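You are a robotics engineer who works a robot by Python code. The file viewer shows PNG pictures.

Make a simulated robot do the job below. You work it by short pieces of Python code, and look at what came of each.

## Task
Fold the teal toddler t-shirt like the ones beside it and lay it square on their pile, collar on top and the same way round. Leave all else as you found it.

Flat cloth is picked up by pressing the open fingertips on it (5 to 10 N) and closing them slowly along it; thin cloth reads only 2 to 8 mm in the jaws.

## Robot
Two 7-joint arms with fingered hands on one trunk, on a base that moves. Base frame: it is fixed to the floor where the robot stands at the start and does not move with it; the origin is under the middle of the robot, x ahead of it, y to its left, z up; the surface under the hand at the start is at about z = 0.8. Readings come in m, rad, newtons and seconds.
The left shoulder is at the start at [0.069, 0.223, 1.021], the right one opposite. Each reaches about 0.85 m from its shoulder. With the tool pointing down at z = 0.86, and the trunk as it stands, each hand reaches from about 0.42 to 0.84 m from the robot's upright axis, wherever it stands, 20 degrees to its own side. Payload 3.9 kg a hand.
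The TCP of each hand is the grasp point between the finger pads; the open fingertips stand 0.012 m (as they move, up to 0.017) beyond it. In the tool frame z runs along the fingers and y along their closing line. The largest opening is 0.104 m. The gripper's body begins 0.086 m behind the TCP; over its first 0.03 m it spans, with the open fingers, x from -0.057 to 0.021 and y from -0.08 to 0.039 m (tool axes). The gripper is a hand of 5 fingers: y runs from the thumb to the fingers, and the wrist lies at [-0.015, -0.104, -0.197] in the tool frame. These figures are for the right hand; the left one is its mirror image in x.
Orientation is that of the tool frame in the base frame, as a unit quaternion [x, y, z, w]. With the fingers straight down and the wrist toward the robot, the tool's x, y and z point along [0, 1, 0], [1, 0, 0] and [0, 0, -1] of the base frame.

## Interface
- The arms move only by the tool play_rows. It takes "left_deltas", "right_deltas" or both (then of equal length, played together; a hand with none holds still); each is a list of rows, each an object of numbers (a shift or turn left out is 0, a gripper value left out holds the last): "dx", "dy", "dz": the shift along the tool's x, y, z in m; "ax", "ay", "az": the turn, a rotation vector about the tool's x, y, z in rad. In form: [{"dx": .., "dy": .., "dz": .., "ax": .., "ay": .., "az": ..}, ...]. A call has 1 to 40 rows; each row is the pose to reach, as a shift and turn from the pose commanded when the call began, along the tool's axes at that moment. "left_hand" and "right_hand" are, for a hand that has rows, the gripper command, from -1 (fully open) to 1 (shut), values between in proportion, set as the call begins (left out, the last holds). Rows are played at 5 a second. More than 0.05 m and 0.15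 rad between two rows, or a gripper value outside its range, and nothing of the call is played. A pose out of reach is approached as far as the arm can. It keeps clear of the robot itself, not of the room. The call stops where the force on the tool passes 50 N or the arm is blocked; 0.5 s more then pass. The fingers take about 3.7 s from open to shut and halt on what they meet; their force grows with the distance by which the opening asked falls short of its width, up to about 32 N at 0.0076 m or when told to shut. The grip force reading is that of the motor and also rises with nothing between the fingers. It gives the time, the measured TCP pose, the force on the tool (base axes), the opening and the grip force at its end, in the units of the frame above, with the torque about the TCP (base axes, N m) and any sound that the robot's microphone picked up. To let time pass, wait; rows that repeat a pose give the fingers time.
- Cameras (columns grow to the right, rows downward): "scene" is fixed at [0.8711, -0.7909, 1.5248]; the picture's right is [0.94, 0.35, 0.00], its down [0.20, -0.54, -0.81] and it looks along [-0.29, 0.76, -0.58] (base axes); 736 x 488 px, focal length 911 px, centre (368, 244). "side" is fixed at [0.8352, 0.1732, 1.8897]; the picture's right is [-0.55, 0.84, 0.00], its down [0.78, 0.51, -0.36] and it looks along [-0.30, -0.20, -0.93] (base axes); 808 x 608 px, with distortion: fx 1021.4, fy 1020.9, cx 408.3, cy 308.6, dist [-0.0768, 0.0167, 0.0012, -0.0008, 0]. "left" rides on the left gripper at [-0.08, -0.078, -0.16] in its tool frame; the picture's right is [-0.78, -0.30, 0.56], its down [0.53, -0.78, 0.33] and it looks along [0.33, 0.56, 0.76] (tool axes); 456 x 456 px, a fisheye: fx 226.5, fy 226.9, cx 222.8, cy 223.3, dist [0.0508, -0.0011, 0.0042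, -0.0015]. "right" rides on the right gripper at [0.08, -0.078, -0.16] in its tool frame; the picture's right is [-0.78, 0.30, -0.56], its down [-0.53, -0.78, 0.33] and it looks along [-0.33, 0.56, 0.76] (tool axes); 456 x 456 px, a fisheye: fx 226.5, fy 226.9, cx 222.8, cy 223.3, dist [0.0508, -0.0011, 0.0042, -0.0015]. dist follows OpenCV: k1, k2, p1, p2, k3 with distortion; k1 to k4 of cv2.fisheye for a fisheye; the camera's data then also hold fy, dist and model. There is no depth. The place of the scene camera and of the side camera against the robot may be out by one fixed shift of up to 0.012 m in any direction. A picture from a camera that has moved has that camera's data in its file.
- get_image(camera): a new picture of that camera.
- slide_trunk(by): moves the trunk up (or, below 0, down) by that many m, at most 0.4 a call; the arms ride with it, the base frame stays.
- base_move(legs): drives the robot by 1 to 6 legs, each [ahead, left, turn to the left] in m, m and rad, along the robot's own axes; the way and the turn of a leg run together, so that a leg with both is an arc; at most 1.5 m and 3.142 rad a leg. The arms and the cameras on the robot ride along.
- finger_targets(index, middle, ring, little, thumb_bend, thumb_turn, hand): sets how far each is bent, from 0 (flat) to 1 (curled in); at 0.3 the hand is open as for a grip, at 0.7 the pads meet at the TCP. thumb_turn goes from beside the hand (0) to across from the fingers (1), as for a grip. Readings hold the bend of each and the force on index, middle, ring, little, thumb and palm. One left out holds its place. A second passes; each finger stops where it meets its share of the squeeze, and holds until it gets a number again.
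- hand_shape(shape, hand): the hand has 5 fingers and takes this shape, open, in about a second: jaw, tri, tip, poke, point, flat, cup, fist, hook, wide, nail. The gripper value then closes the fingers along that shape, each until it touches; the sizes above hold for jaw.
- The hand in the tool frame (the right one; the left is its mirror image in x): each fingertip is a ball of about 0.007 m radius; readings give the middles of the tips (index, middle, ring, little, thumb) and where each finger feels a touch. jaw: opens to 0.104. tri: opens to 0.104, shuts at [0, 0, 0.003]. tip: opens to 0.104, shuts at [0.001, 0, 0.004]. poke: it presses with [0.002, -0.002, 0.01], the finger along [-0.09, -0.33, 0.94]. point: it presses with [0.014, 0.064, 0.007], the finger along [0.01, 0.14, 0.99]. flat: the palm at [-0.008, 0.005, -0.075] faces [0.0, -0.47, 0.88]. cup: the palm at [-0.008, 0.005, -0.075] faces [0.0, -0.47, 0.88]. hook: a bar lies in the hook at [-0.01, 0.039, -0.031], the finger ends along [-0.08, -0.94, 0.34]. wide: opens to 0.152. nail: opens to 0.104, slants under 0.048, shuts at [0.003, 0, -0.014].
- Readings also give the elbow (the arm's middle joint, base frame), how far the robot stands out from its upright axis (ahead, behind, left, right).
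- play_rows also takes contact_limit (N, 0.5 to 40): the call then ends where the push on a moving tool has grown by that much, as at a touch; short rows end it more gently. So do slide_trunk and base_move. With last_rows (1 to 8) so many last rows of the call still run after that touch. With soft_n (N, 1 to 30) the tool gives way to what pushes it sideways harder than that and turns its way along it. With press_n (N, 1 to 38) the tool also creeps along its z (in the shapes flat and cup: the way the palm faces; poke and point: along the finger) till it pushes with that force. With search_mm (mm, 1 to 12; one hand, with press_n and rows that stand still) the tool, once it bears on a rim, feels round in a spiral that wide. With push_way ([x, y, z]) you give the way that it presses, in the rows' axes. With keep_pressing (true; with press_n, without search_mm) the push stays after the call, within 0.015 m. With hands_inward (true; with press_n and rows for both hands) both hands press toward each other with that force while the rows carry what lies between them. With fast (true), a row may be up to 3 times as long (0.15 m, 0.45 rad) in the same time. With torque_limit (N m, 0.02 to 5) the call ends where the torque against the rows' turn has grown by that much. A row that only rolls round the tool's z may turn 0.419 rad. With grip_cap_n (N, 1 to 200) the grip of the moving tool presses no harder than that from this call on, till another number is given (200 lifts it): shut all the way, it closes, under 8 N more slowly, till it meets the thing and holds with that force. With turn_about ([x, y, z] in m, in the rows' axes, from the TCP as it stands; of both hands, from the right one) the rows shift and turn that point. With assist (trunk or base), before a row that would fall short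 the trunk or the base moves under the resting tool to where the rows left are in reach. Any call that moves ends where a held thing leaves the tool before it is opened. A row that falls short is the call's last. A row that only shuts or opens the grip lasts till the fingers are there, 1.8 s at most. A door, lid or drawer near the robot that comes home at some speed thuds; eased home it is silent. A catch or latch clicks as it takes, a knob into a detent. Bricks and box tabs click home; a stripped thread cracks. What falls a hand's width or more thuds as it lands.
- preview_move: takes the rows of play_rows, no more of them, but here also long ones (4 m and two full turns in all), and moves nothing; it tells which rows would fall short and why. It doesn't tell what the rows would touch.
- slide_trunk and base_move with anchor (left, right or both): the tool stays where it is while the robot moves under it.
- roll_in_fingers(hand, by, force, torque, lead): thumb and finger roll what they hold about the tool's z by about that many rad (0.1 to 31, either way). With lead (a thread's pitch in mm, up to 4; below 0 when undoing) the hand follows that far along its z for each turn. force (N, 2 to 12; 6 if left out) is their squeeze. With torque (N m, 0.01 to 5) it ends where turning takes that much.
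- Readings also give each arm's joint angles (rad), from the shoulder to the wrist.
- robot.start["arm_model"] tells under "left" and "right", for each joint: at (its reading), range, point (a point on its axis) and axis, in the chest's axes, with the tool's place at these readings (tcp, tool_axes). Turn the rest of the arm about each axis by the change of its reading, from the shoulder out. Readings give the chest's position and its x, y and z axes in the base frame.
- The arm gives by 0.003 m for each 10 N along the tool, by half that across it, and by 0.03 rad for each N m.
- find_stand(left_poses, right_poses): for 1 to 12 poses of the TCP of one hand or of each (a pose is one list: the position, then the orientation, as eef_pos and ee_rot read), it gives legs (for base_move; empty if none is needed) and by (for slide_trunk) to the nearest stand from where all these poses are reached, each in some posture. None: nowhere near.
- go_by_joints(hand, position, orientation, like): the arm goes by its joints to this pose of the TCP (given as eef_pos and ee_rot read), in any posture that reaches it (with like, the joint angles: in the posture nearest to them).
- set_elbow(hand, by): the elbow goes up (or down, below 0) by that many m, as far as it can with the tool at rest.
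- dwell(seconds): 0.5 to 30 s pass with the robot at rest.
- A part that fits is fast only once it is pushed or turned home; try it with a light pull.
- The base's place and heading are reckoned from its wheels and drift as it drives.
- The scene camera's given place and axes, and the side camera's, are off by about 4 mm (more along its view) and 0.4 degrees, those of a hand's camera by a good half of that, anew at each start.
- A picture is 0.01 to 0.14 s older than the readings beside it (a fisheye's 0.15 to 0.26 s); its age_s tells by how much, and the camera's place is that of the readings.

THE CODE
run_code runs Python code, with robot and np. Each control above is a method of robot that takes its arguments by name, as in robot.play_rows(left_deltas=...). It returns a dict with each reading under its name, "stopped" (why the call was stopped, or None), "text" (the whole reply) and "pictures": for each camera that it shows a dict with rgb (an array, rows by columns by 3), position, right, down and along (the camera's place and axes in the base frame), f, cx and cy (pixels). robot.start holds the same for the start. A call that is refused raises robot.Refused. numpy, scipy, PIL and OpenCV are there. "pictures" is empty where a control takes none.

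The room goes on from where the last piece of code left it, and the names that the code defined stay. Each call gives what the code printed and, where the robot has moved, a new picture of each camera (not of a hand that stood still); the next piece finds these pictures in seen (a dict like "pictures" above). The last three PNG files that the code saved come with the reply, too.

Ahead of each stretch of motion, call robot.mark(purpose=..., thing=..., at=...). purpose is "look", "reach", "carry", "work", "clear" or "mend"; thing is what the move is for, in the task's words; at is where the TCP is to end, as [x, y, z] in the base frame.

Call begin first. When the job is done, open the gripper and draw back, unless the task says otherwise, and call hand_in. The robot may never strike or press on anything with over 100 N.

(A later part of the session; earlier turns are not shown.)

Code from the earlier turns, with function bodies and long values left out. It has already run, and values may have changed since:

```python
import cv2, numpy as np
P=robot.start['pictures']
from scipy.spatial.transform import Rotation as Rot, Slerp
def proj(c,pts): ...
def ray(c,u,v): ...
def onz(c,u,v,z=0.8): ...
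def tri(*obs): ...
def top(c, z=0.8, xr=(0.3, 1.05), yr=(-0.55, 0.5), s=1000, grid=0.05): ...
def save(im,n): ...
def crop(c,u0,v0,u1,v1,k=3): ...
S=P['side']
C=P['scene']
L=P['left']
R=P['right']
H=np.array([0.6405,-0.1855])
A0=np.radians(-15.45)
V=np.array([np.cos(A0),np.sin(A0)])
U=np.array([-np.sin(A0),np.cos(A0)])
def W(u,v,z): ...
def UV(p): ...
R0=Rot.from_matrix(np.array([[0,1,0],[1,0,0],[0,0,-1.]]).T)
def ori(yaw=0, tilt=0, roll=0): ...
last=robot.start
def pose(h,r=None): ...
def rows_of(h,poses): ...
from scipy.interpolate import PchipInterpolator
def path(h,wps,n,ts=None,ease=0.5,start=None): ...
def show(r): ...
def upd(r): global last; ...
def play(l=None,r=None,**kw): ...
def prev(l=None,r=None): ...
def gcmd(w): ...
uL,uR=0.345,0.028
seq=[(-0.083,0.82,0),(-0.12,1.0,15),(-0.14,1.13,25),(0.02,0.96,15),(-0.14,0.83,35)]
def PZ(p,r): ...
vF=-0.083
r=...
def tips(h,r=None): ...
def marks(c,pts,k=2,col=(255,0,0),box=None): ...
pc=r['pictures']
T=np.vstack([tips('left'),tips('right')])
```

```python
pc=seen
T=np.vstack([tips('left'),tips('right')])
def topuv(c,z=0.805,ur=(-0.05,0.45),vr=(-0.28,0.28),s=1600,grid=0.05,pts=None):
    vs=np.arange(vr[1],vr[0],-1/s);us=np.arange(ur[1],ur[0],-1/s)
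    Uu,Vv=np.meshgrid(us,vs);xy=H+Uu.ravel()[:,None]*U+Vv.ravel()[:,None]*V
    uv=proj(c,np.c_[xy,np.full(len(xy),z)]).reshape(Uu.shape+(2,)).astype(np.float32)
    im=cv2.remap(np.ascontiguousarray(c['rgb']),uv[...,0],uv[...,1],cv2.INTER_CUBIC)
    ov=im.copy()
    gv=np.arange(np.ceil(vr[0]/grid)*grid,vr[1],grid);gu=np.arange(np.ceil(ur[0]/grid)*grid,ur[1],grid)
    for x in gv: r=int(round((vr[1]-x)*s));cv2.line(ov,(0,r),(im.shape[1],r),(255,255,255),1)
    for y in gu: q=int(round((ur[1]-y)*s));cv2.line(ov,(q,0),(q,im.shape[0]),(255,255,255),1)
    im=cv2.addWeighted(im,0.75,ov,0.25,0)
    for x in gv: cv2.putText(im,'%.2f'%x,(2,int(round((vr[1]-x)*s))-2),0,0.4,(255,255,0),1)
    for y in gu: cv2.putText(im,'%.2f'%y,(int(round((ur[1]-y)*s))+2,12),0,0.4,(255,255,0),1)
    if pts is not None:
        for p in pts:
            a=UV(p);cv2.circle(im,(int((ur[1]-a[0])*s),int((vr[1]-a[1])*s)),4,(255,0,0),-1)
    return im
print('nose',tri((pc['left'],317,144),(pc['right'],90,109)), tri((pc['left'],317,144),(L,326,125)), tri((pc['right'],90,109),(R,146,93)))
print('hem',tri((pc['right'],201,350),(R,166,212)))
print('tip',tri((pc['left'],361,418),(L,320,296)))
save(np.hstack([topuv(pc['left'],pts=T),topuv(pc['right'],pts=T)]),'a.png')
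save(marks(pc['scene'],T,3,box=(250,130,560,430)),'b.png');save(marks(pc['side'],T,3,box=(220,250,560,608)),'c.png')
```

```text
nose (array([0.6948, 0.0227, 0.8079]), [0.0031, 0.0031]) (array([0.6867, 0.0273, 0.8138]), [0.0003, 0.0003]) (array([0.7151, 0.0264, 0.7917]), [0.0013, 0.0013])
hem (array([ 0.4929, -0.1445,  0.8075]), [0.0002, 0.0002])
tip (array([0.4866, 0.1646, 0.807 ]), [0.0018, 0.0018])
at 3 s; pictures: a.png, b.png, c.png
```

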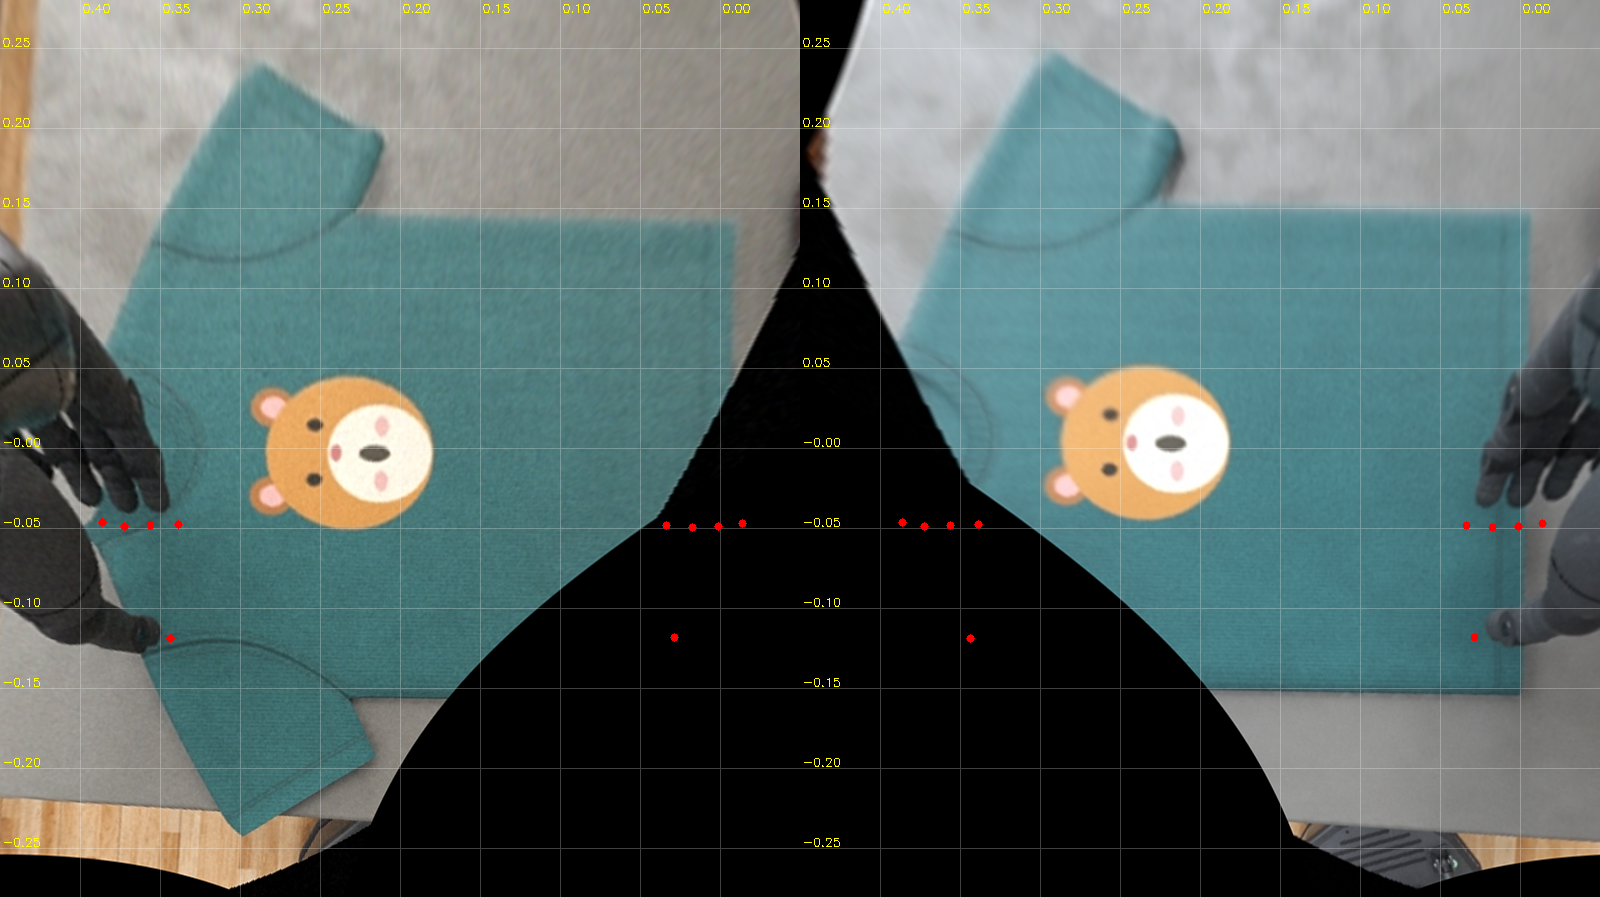

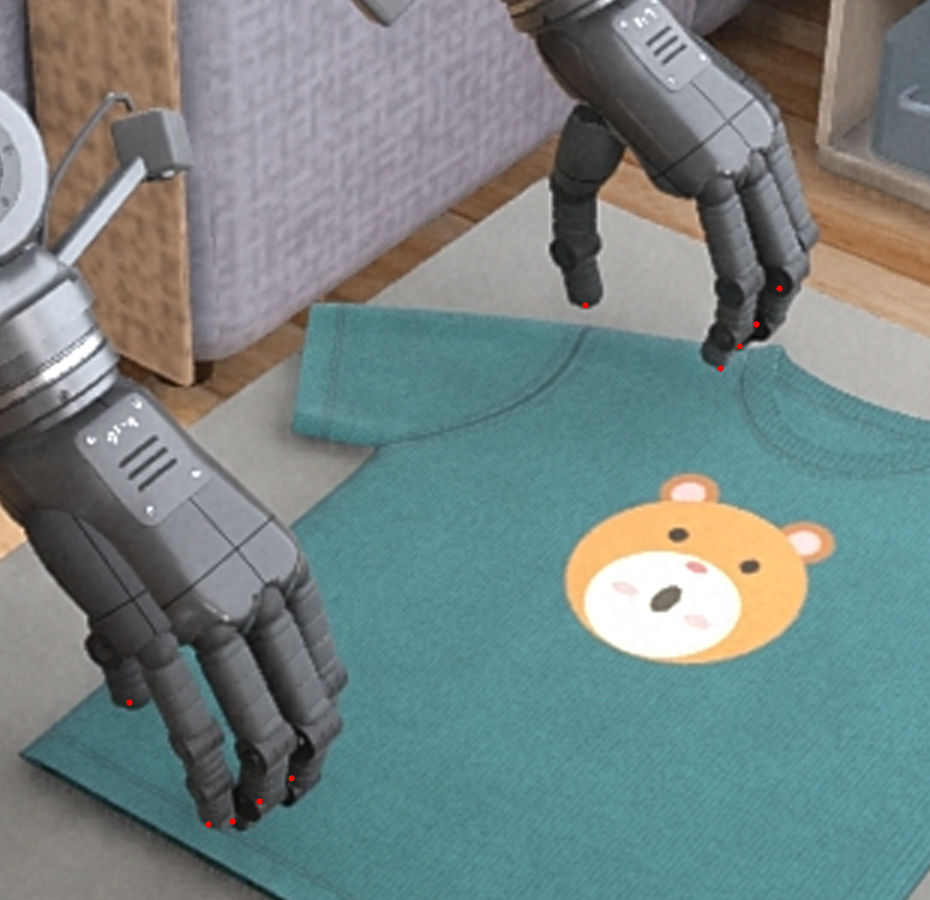

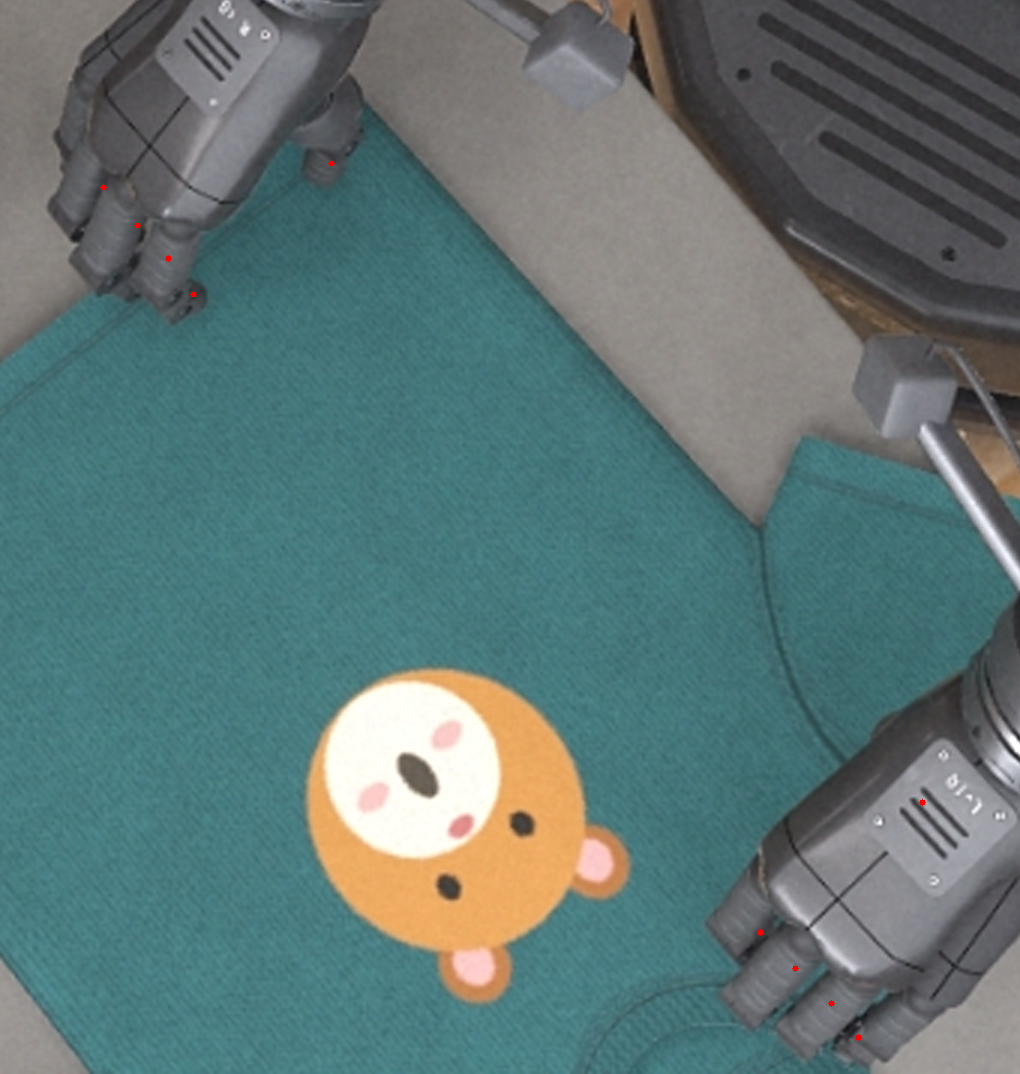

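```python
r=robot.play_rows(left_deltas=[dict(dz=0.004),dict(dz=0.007),dict(dz=0.008),dict(dz=0.008),dict(dz=0.008),dict(dz=0.008)],
                  right_deltas=[dict(dz=0.004),dict(dz=0.007),dict(dz=0.008),dict(dz=0.008),dict(dz=0.008),dict(dz=0.008)],press_n=7)
upd(r);show(r);print(r['text'][:300])
```

```text
t 4.9 stopped None
left uvz [ 0.3448 -0.0837  0.8145] F [-0.3, -0.2, 0.7] open 0.054 grip 0.0 ff [0.1, 0.0, 0.0, 0.0, 0.0, 0.0] q [1.426, 0.635, -1.054, 1.532, 0.948, -1.274, 0.518]
right uvz [ 0.028  -0.0836  0.8151] F [-0.2, 0.1, 2.5] open 0.054 grip 0.1 ff [0.1, 0.1, 0.0, 0.1, 0.0, 0.0] q [1.634, 0.632, -1.412, 1.883, 0.834, -1.614, 1.457]
time_s: 4.9
left_eef_pos: [0.6517, 0.1691, 0.8145]
left_ee_rot: [0.794, 0.607, 0.001, 0.003]
left_wrist_force: [-0.3, -0.2, 0.7]
left_mean force: [0.02, -0.17, 0.17]
left_wrist_torque: [0.04, -0.02, 0.03]
left_opening: 0.054
left_grip_force: 0.0
left_shape: jaw
left_bend: [0.49, 0.49, 0.49, 0.49, 0.
at 5 s; pictures: scene, right, left, side
```

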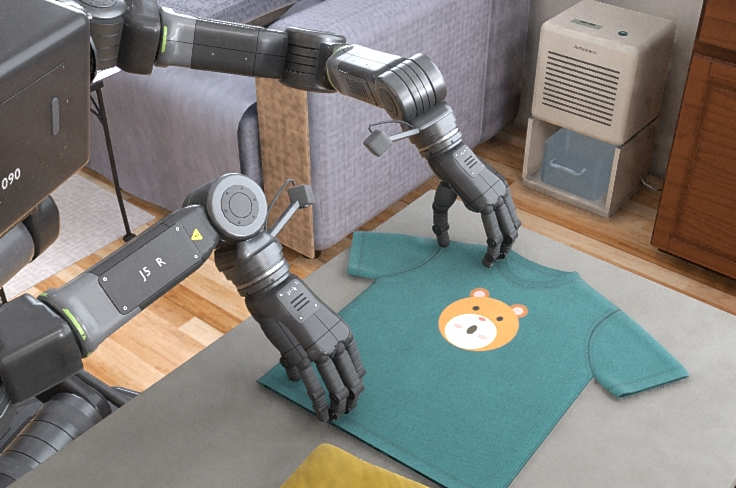

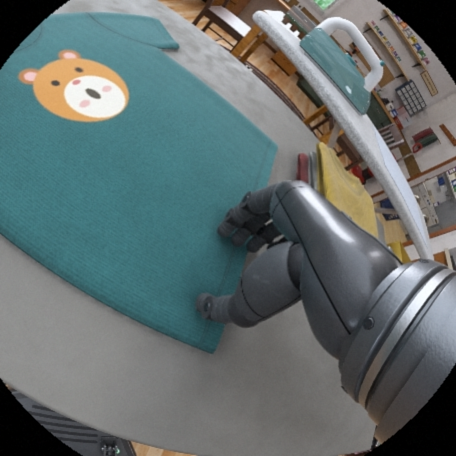

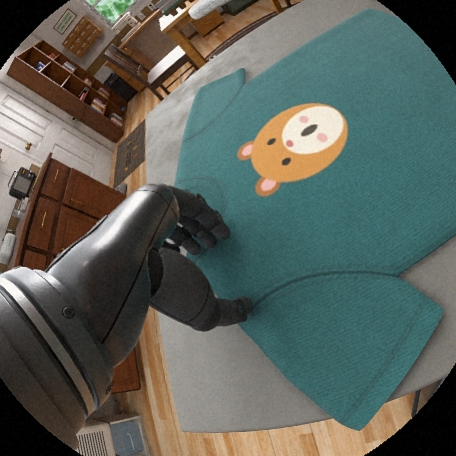

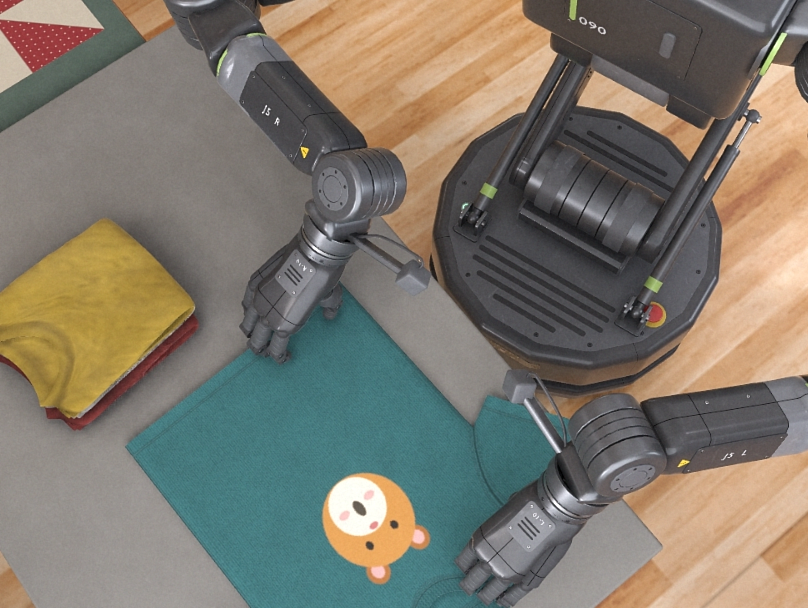

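```python
Z=[dict(dz=0.0)]
r=robot.play_rows(left_deltas=Z*4,right_deltas=Z*4,press_n=7);upd(r);show(r)
if min(r['left_wrist_force'][2],r['right_wrist_force'][2])>4.5:
    r=robot.play_rows(left_deltas=Z*11,right_deltas=Z*11,press_n=7,left_hand=1,right_hand=1);upd(r);show(r);print(r['text'])
```

```text
t 6.5 stopped None
left uvz [ 0.3442 -0.0833  0.8135] F [0.1, 0.0, 8.2] open 0.0553 grip 0.2 ff [0.0, 0.1, 0.0, 0.1, 0.1, 0.0] q [1.422, 0.632, -1.054, 1.525, 0.944, -1.267, 0.517]
right uvz [ 0.028  -0.0835  0.8142] F [-0.2, 0.5, 8.7] open 0.0549 grip 0.1 ff [0.0, 0.0, 0.0, 0.0, 0.1, 0.0] q [1.628, 0.632, -1.414, 1.878, 0.827, -1.609, 1.457]
t 11.5 stopped None
left uvz [ 0.3448 -0.0834  0.8141] F [-0.2, -0.2, 6.6] open 0.0 grip 32.0 ff [0.0, 0.1, 0.0, 0.0, 0.0, 0.1] q [1.422, 0.634, -1.052, 1.527, 0.946, -1.269, 0.515]
right uvz [ 0.028  -0.0836  0.8152] F [-0.5, 0.4, 7.7] open 0.0 grip 32.6 ff [0.0, 0.0, 0.0, 0.0, 0.0, 0.1] q [1.63, 0.632, -1.41, 1.88, 0.831, -1.613, 1.456]
time_s: 11.5
left_eef_pos: [0.652, 0.169, 0.8141]
left_ee_rot: [0.794, 0.607, 0.002, 0.005]
left_wrist_force: [-0.2, -0.2, 6.6]
left_mean force: [-0.44, -0.11, 6.76]
left_wrist_torque: [0.01, -0.01, 0.01]
left_opening: 0.0
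left_grip_force: 32.0
left_shape: jaw
left_bend: [0.7, 0.71, 0.72, 0.72, 0.68, 1.0]
left_finger forces: [0.0, 0.1, 0.0, 0.0, 0.0, 0.1]
left_fingertips: [[-0.0054, 0.0028, 0.0035], [0.0105, 0.0044, 0.0037], [0.0261, -0.0003, 0.0008], [0.0423, 0.0018, -0.0123], [0.0002, -0.0117, 0.0043]]
left_joint angles: [1.422, 0.634, -1.052, 1.527, 0.946, -1.269, 0.515]
left_elbow: [0.33, 0.403, 0.935]
right_eef_pos: [0.5674, -0.1362, 0.8152]
right_ee_rot: [0.796, 0.605, 0.001, -0.001]
right_wrist_force: [-0.5, 0.4, 7.7]
right_mean force: [-0.3, 0.4, 6.79]
right_wrist_torque: [0.01, 0.05, -0.03]
right_opening: 0.0
right_grip_force: 32.6
right_shape: jaw
right_bend: [0.69, 0.71, 0.71, 0.72, 0.7, 1.0]
right_finger forces: [0.0, 0.0, 0.0, 0.0, 0.0, 0.1]
right_fingertips: [[0.006, 0.004, 0.0046], [-0.0076, 0.0039, 0.0033], [-0.0274, 0.0004, 0.0008], [-0.0419, 0.001, -0.012], [0.0014, -0.0101, 0.0043]]
right_joint angles: [1.63, 0.632, -1.41, 1.88, 0.831, -1.613, 1.456]
right_elbow: [0.343, -0.4, 0.984]
left joints allow a turn about the tool's z of: [1.571, -2.269]
right joints allow a turn about the tool's z of: [1.92, -3.84]
trunk travel left (down, up): [-0.149, 0.242]
robot x, y, heading: [0.0033, 0.0017, 0.001]
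stands out: [0.7, 0.43, 0.48, 0.47]
chest position: [0.0314, 0.0002, 1.0291]
chest axes: [[0.9782, 0.0, -0.2079], [0.0, 1.0, -0.0002], [0.2079, 0.0002, 0.9782]]
at 12 s; pictures: scene, right, left, side
```

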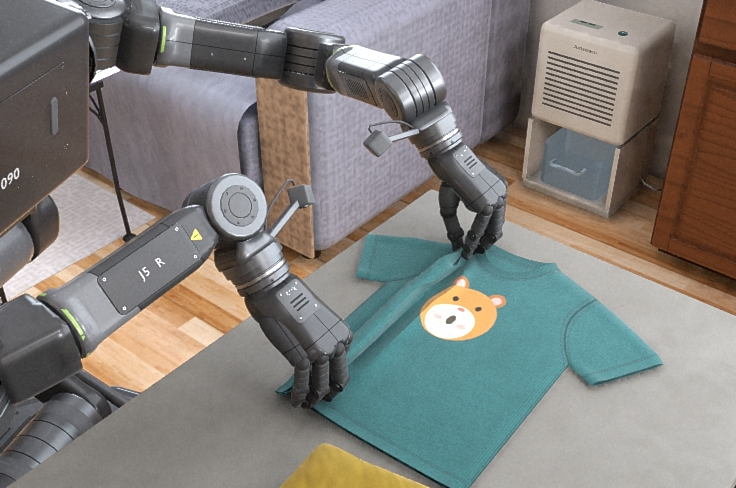

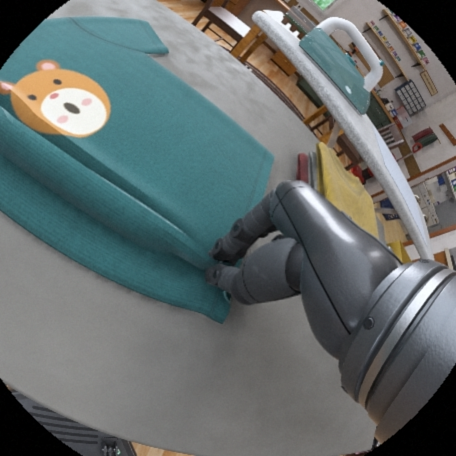

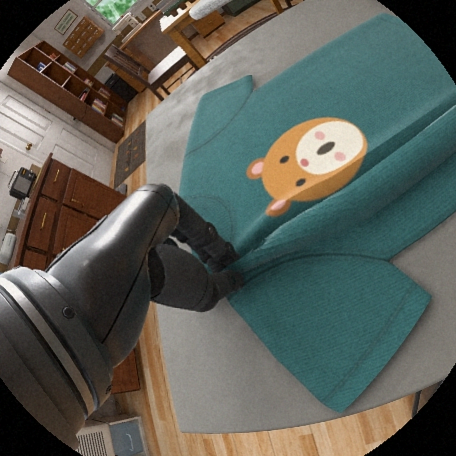

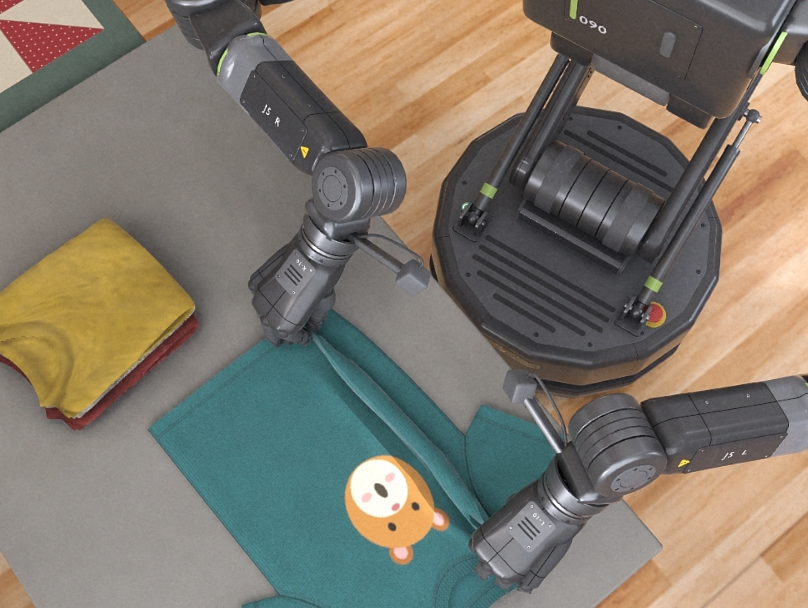

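```python
save(np.hstack([crop(seen['left'],170,200,320,340,5),crop(seen['right'],150,200,300,340,5)]),'a.png')
save(np.hstack([crop(seen['scene'],260,320,400,440,5),crop(seen['scene'],410,190,550,310,5)]),'b.png')
```

```text
at 12 s; pictures: a.png, b.png
```

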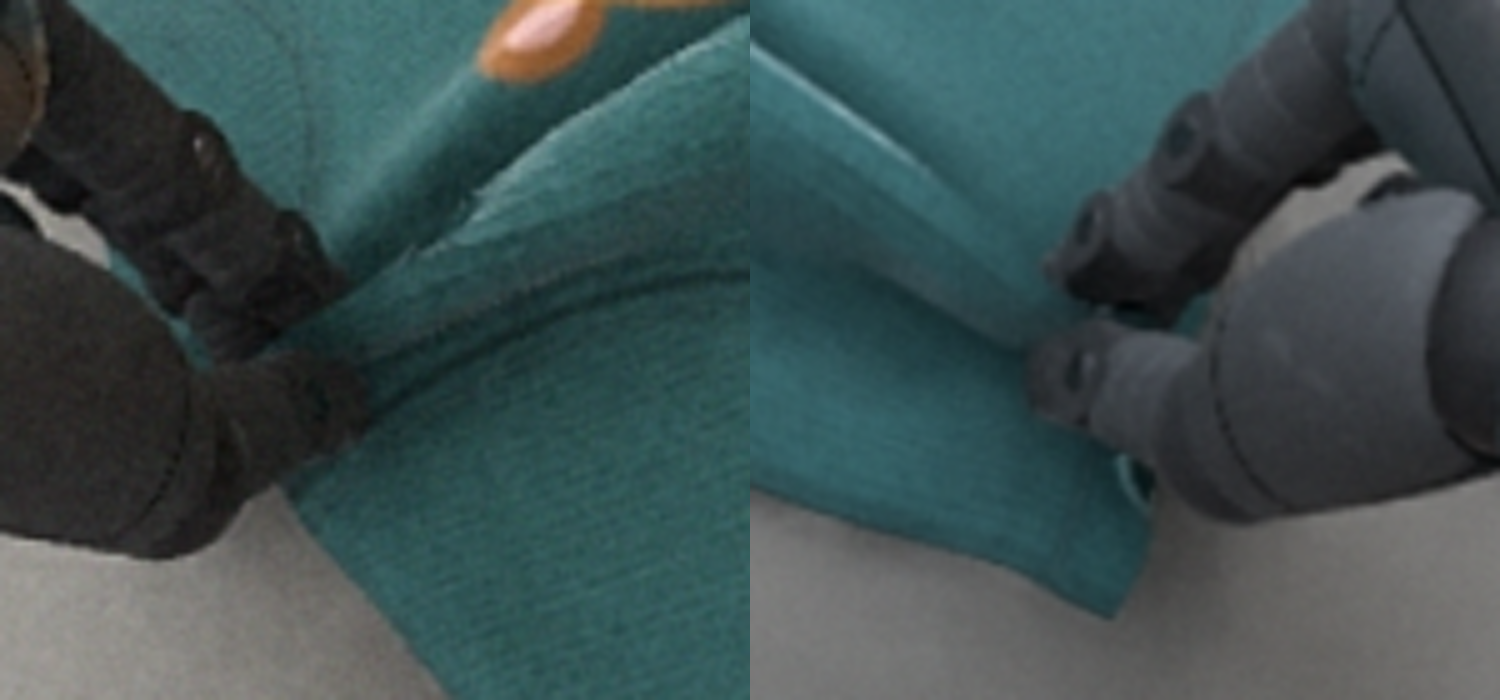

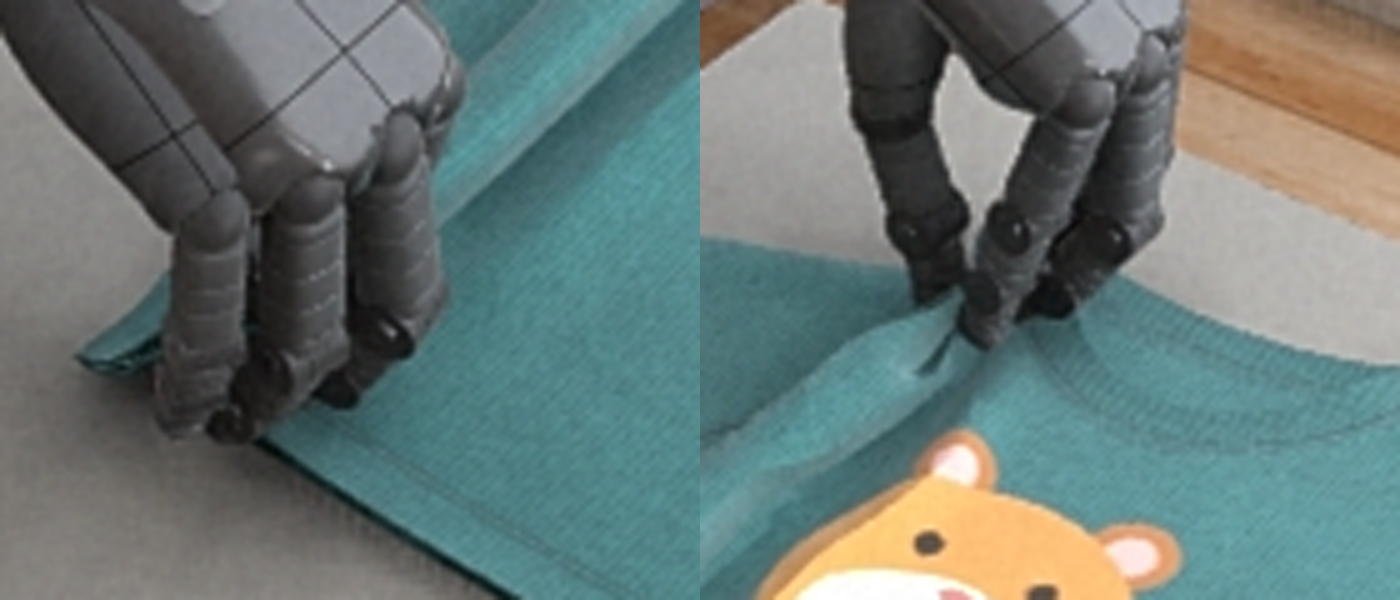

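```python
robot.mark(purpose="work",thing="teal t-shirt: lift by the fold line so the near side hangs behind",at=W(uL,-0.15,1.135).tolist())
r=play(path('left',[(W(uL,-0.086,0.85),ori(0,2)),(W(uL+0.001,-0.097,0.915),ori(0,8))],9),
       path('right',[(W(uR,-0.086,0.85),ori(0,2)),(W(uR-0.001,-0.097,0.915),ori(0,8))],9))
```

```text
t 13.8 stopped None
left uvz [ 0.3458 -0.097   0.9106] F [-0.2, -0.7, -0.5] open 0.0 grip 31.8 ff [0.1, 0.0, 0.1, 0.0, 0.0, 0.0] q [1.517, 0.695, -0.96, 1.672, 0.977, -1.358, 0.548]
right uvz [ 0.0273 -0.0971  0.9114] F [0.0, 0.8, -0.2] open 0.0 grip 32.0 ff [0.0, 0.0, 0.0, 0.1, 0.0, 0.0] q [1.782, 0.623, -1.337, 1.993, 0.867, -1.78, 1.471]
at 14 s; pictures: scene, right, left, side
```

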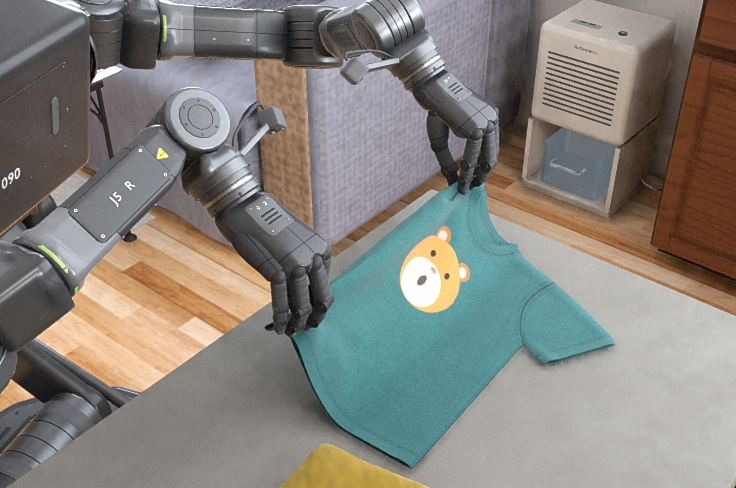

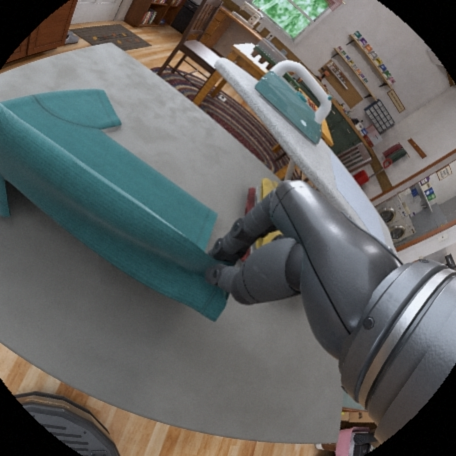

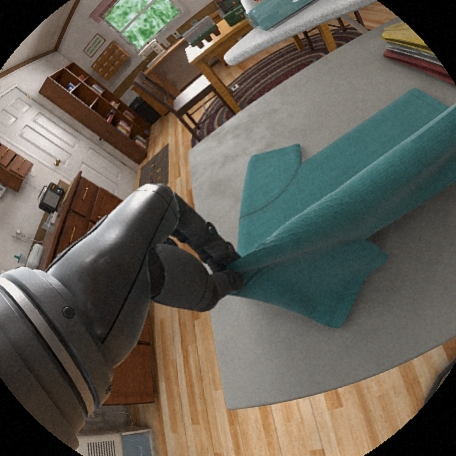

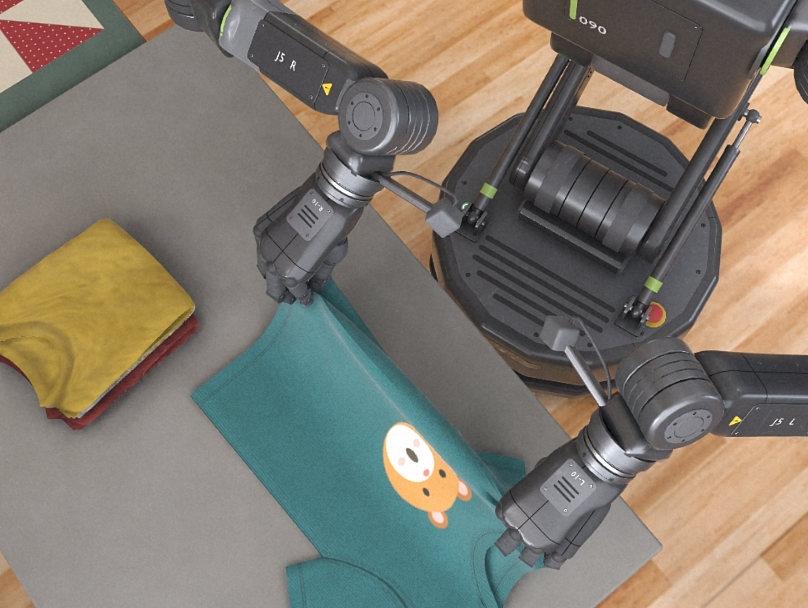

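```python
r=play(path('left',[(W(uL+0.001,-0.125,1.02),ori(0,18)),(W(uL+0.001,-0.15,1.115),ori(0,25))],14),
       path('right',[(W(uR-0.001,-0.125,1.02),ori(0,18)),(W(uR-0.001,-0.15,1.115),ori(0,25))],14))
```

```text
t 17.6 stopped None
left uvz [ 0.3454 -0.1492  1.1151] F [0.2, -0.7, -0.7] open 0.0 grip 31.7 ff [0.0, 0.0, 0.0, 0.0, 0.1, 0.0] q [1.801, 0.763, -0.796, 1.817, 1.07, -1.492, 0.6]
right uvz [ 0.0262 -0.1508  1.1152] F [-0.1, 1.1, -0.3] open 0.0 grip 32.1 ff [0.0, 0.0, 0.0, 0.1, 0.0, 0.0] q [2.475, 0.576, -1.529, 2.026, 1.183, -1.799, 1.571]
at 18 s; pictures: scene, right, left, side
```

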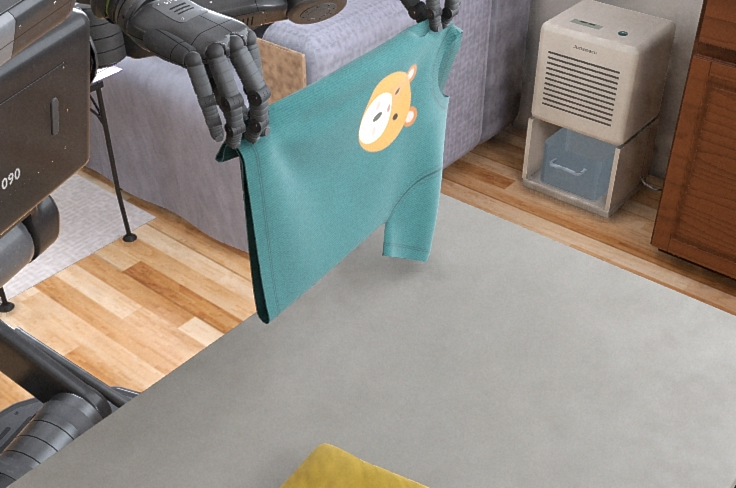

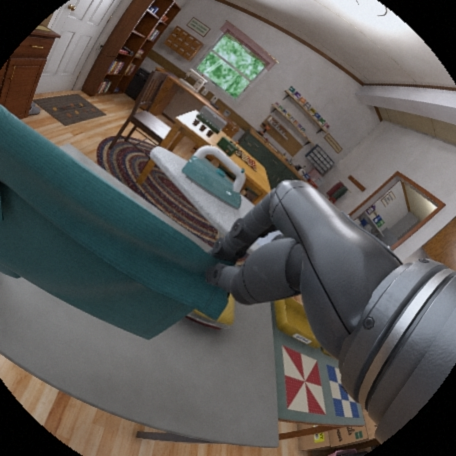

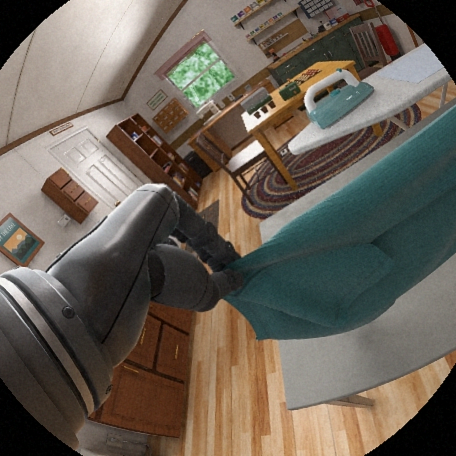

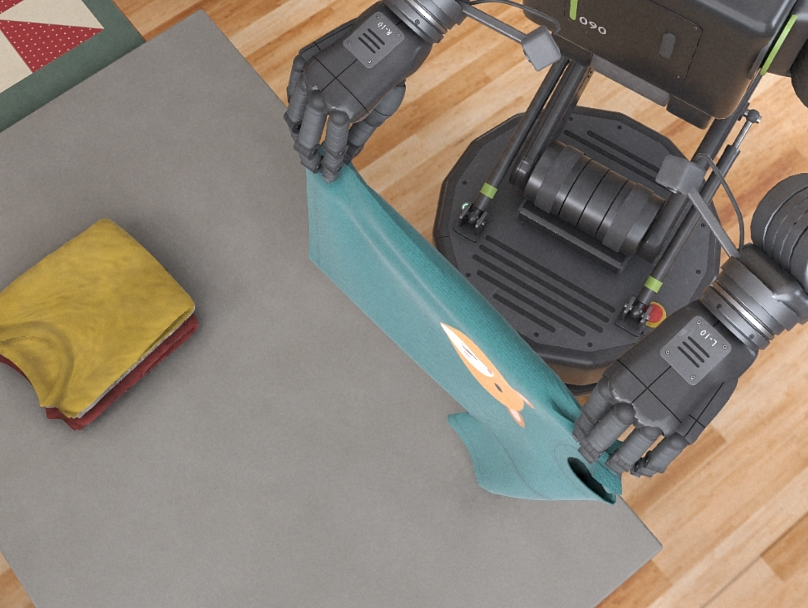

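```python
def T2(s,c,pc=None):
    pc=pc or seen
    p,e=tri((pc['side'],*s),(pc['scene'],*c));return UV(p-np.array([0.002,0,0.006])),e
print('hem corner',T2((310,260),(268,323)))
print('sleeve tip',T2((480,487),(427,261)))
print('sleeve low',T2((448,416),(383,256)))
print('armpit',T2((468,412),(385,222)))
print('collar low',T2((614,502),(448,98)))
save(crop(seen['scene'],190,0,490,340,3),'a.png');save(crop(seen['side'],280,130,680,530,2.5),'b.png')
save(np.hstack([crop(seen['left'],180,80,456,380,3),crop(seen['right'],0,80,276,380,3)]),'c.png')
```

```text
hem corner (array([ 7.000e-04, -1.237e-01,  9.045e-01]), [0.0023, 0.0023])
sleeve tip (array([ 0.2861, -0.1095,  0.8199]), [0.0018, 0.0018])
sleeve low (array([ 0.2141, -0.1278,  0.8623]), [0.0025, 0.0025])
armpit (array([ 0.2309, -0.1374,  0.8994]), [0.0023, 0.0023])
collar low (array([ 0.3922, -0.1548,  0.9957]), [0.0013, 0.0013])
at 18 s; pictures: a.png, b.png, c.png
```

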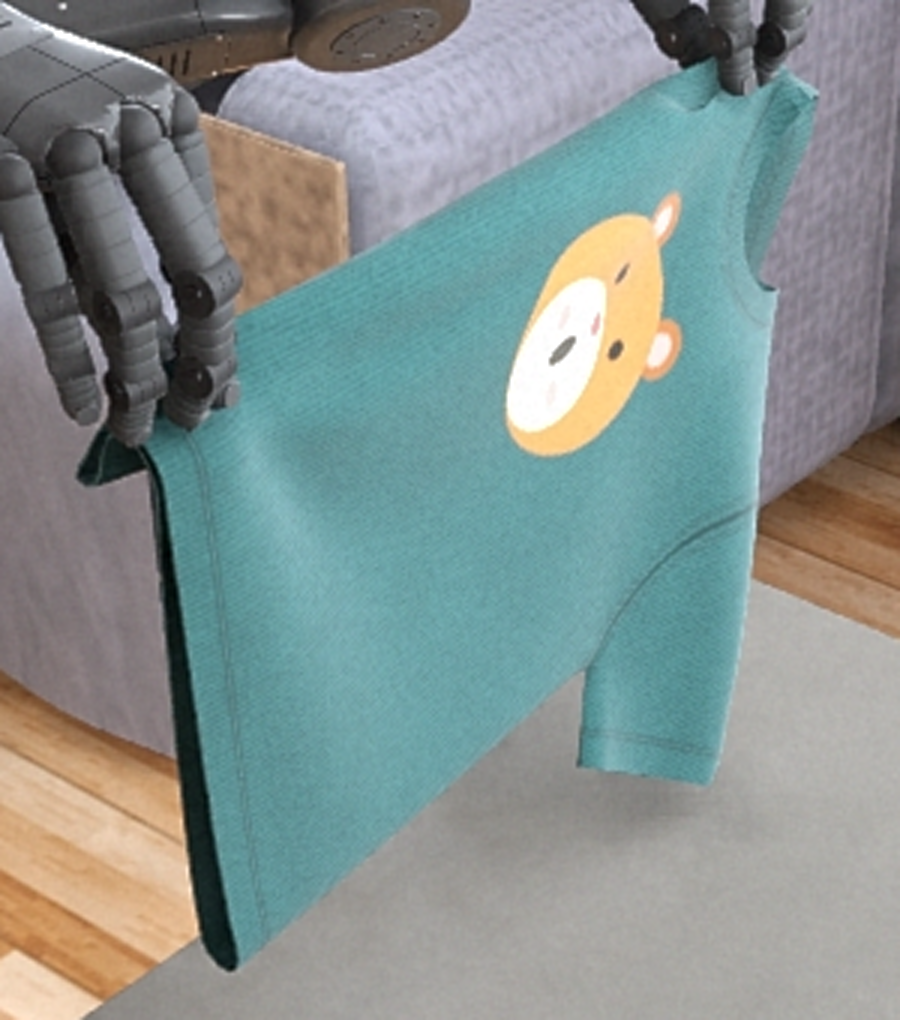

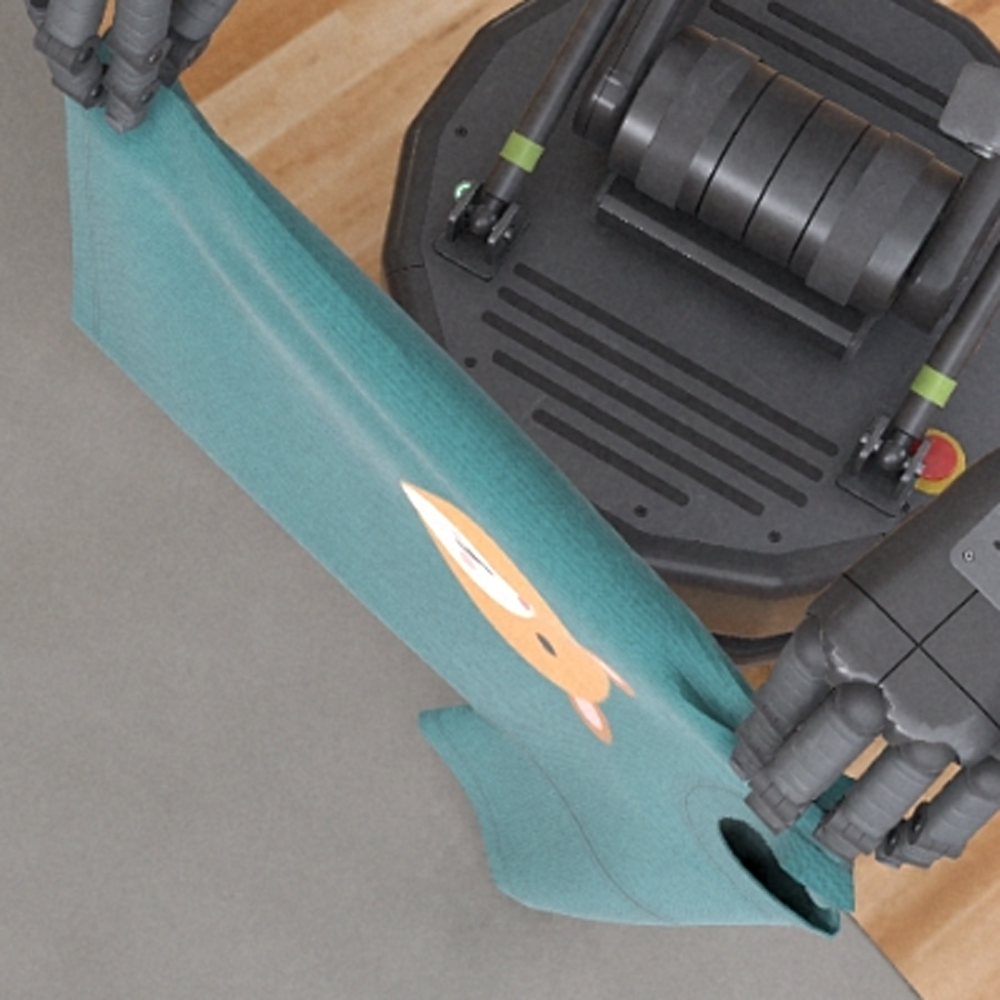

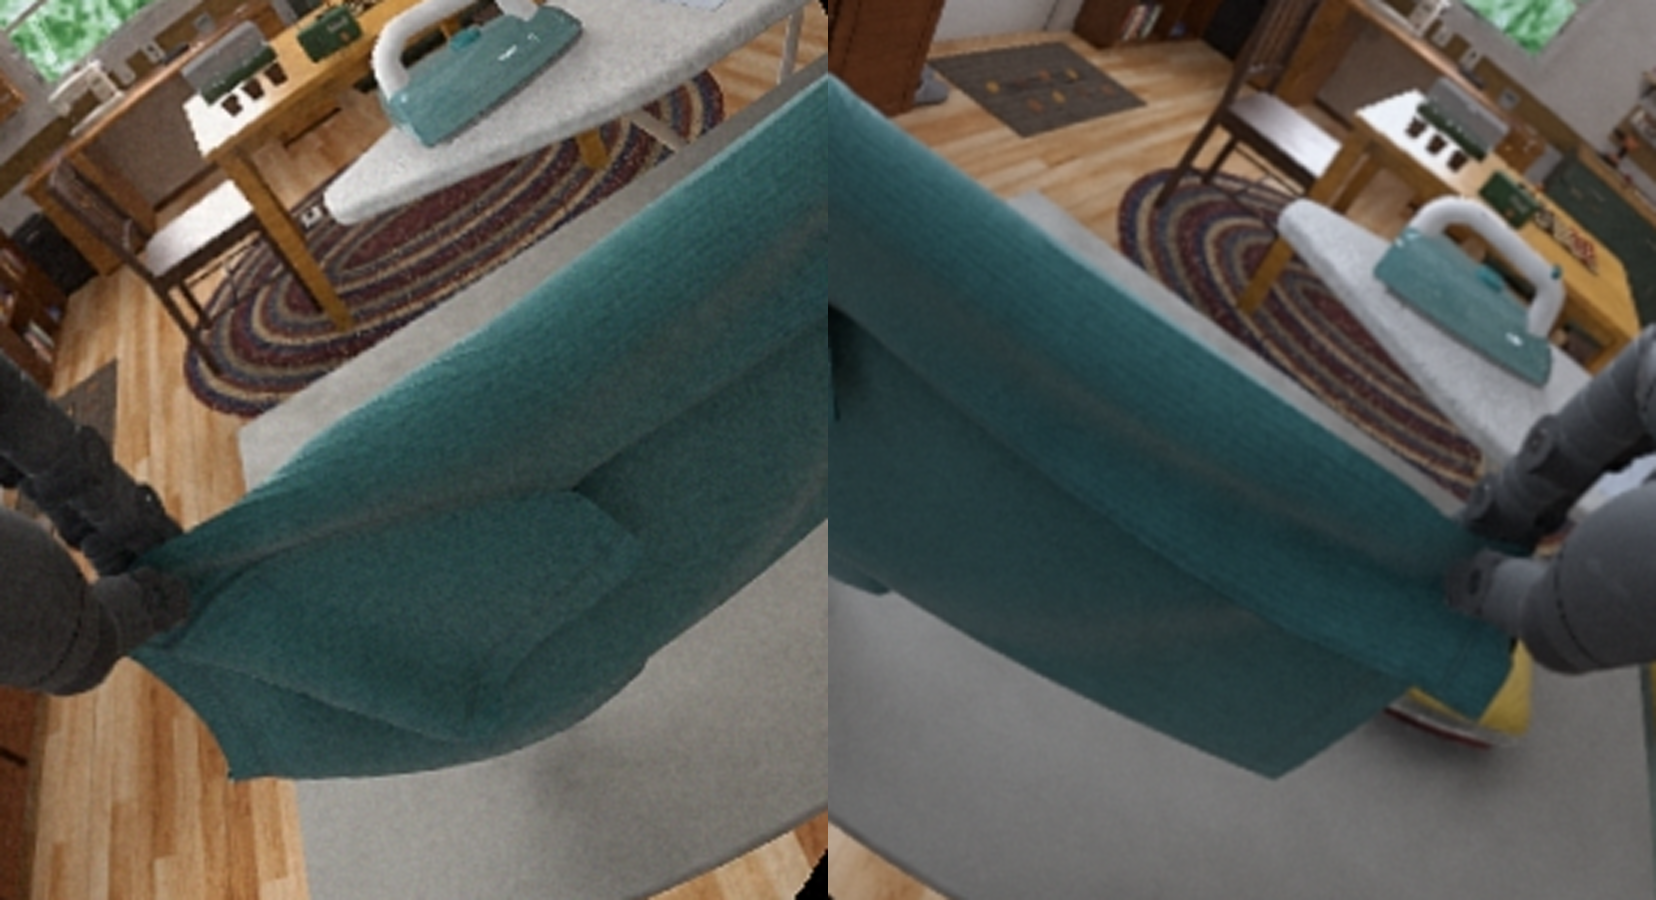

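```python
def both(wps,n,ts=None,ease=0.5,du=0.001,**kw):
    l=path('left',[(W(uL+du,v,z),ori(0,t)) for v,z,t in wps],n,ts,ease)
    r_=path('right',[(W(uR-du,v,z),ori(0,t)) for v,z,t in wps],n,ts,ease)
    return l,r_
prev(*both([(-0.10,1.099,25),(-0.05,1.08,25),(0.0,1.045,25),(0.05,0.995,25),(0.10,0.94,25)],12))
robot.mark(purpose="work",thing="teal t-shirt: lay the far side face down on the table",at=W(uL,0.085,0.95).tolist())
r=play(*both([(-0.115,1.101,25),(-0.075,1.089,25),(-0.035,1.072,25)],9))
```

```text
every row is in reach
left fingertips at the last pose, as now bent (base frame): [[0.832, 0.114, 0.938], [0.837, 0.13, 0.937], [0.837, 0.147, 0.939], [0.837, 0.163, 0.952], [0.82, 0.123, 0.931]]
right fingertips at the last pose, as now bent (base frame): [[0.751, -0.18, 0.936], [0.748, -0.193, 0.936], [0.737, -0.211, 0.938], [0.729, -0.224, 0.95], [0.738, -0.182, 0.932]]
t 20.6 stopped None
left uvz [ 0.3458 -0.035   1.0724] F [-0.1, -0.6, -0.6] open 0.0 grip 31.9 ff [0.0, 0.0, 0.0, 0.1, 0.0, 0.0] q [1.747, 0.564, -0.876, 1.463, 0.923, -1.272, 0.464]
right uvz [ 0.0268 -0.0356  1.0713] F [-0.3, 1.0, 0.0] open 0.0 grip 32.5 ff [0.0, 0.0, 0.0, 0.1, 0.0, 0.0] q [2.307, 0.604, -1.637, 1.799, 0.974, -1.545, 1.417]
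at 21 s; pictures: scene, right, left, side
```

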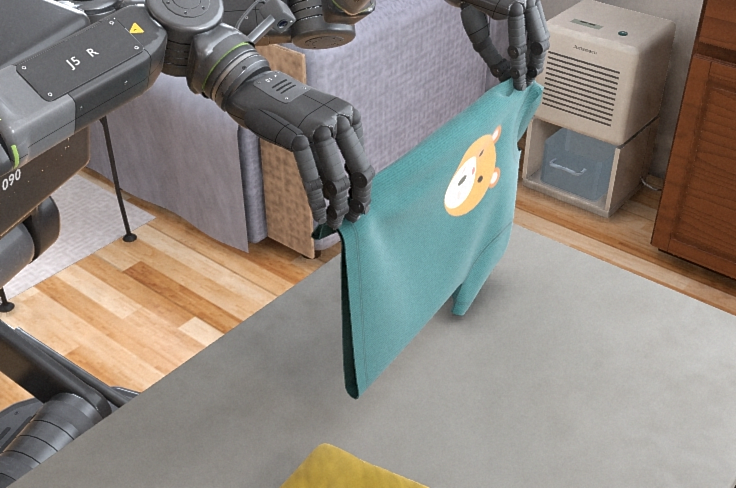

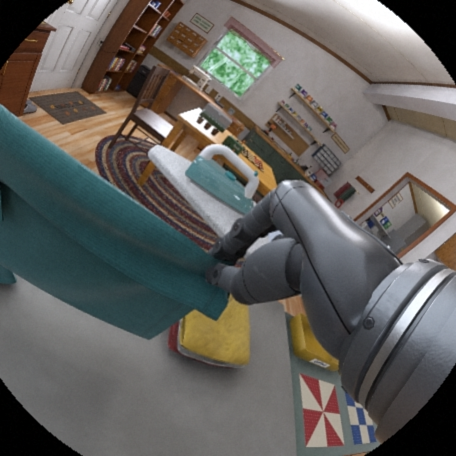

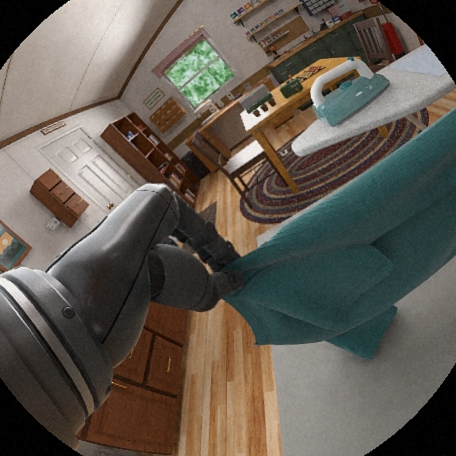

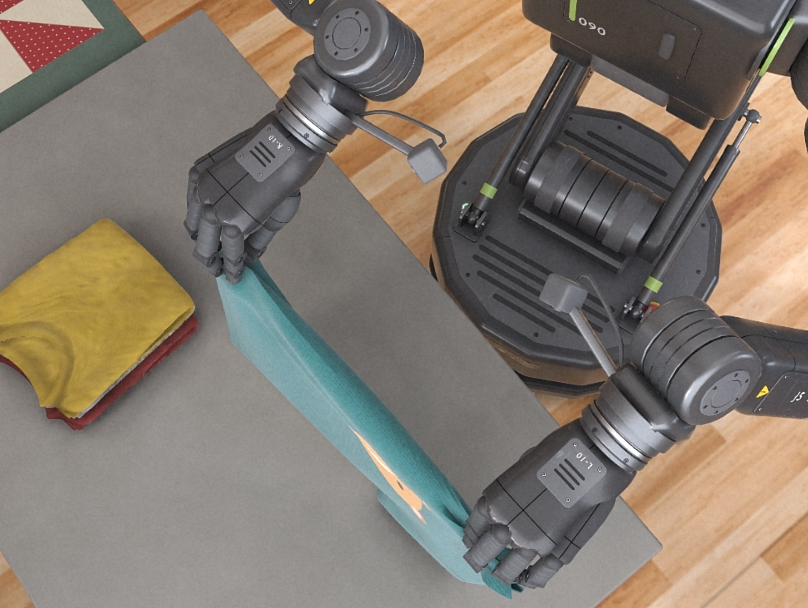

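```python
print('hem corner',T2((233,341),(356,398)))
print('sleeve tip',UV(onz(seen['left'],371,359,0.806)),'low',UV(onz(seen['left'],397,308,0.808)))
print('sleeve low',T2((378,498),(455,314)))
save(crop(seen['scene'],290,40,590,420,2.5),'a.png');save(crop(seen['left'],200,150,456,400,3.5),'b.png');save(crop(seen['right'],130,260,290,400,6),'c.png')
PILEVIEW=seen['right']
```

```text
hem corner (array([ 0.0019, -0.0116,  0.8613]), [0.0021, 0.0021])
sleeve tip [ 0.2875 -0.0823  0.806 ] low [ 0.2175 -0.0301  0.808 ]
sleeve low (array([ 0.2222, -0.0247,  0.815 ]), [0.0044, 0.0044])
at 21 s; pictures: a.png, b.png, c.png
```

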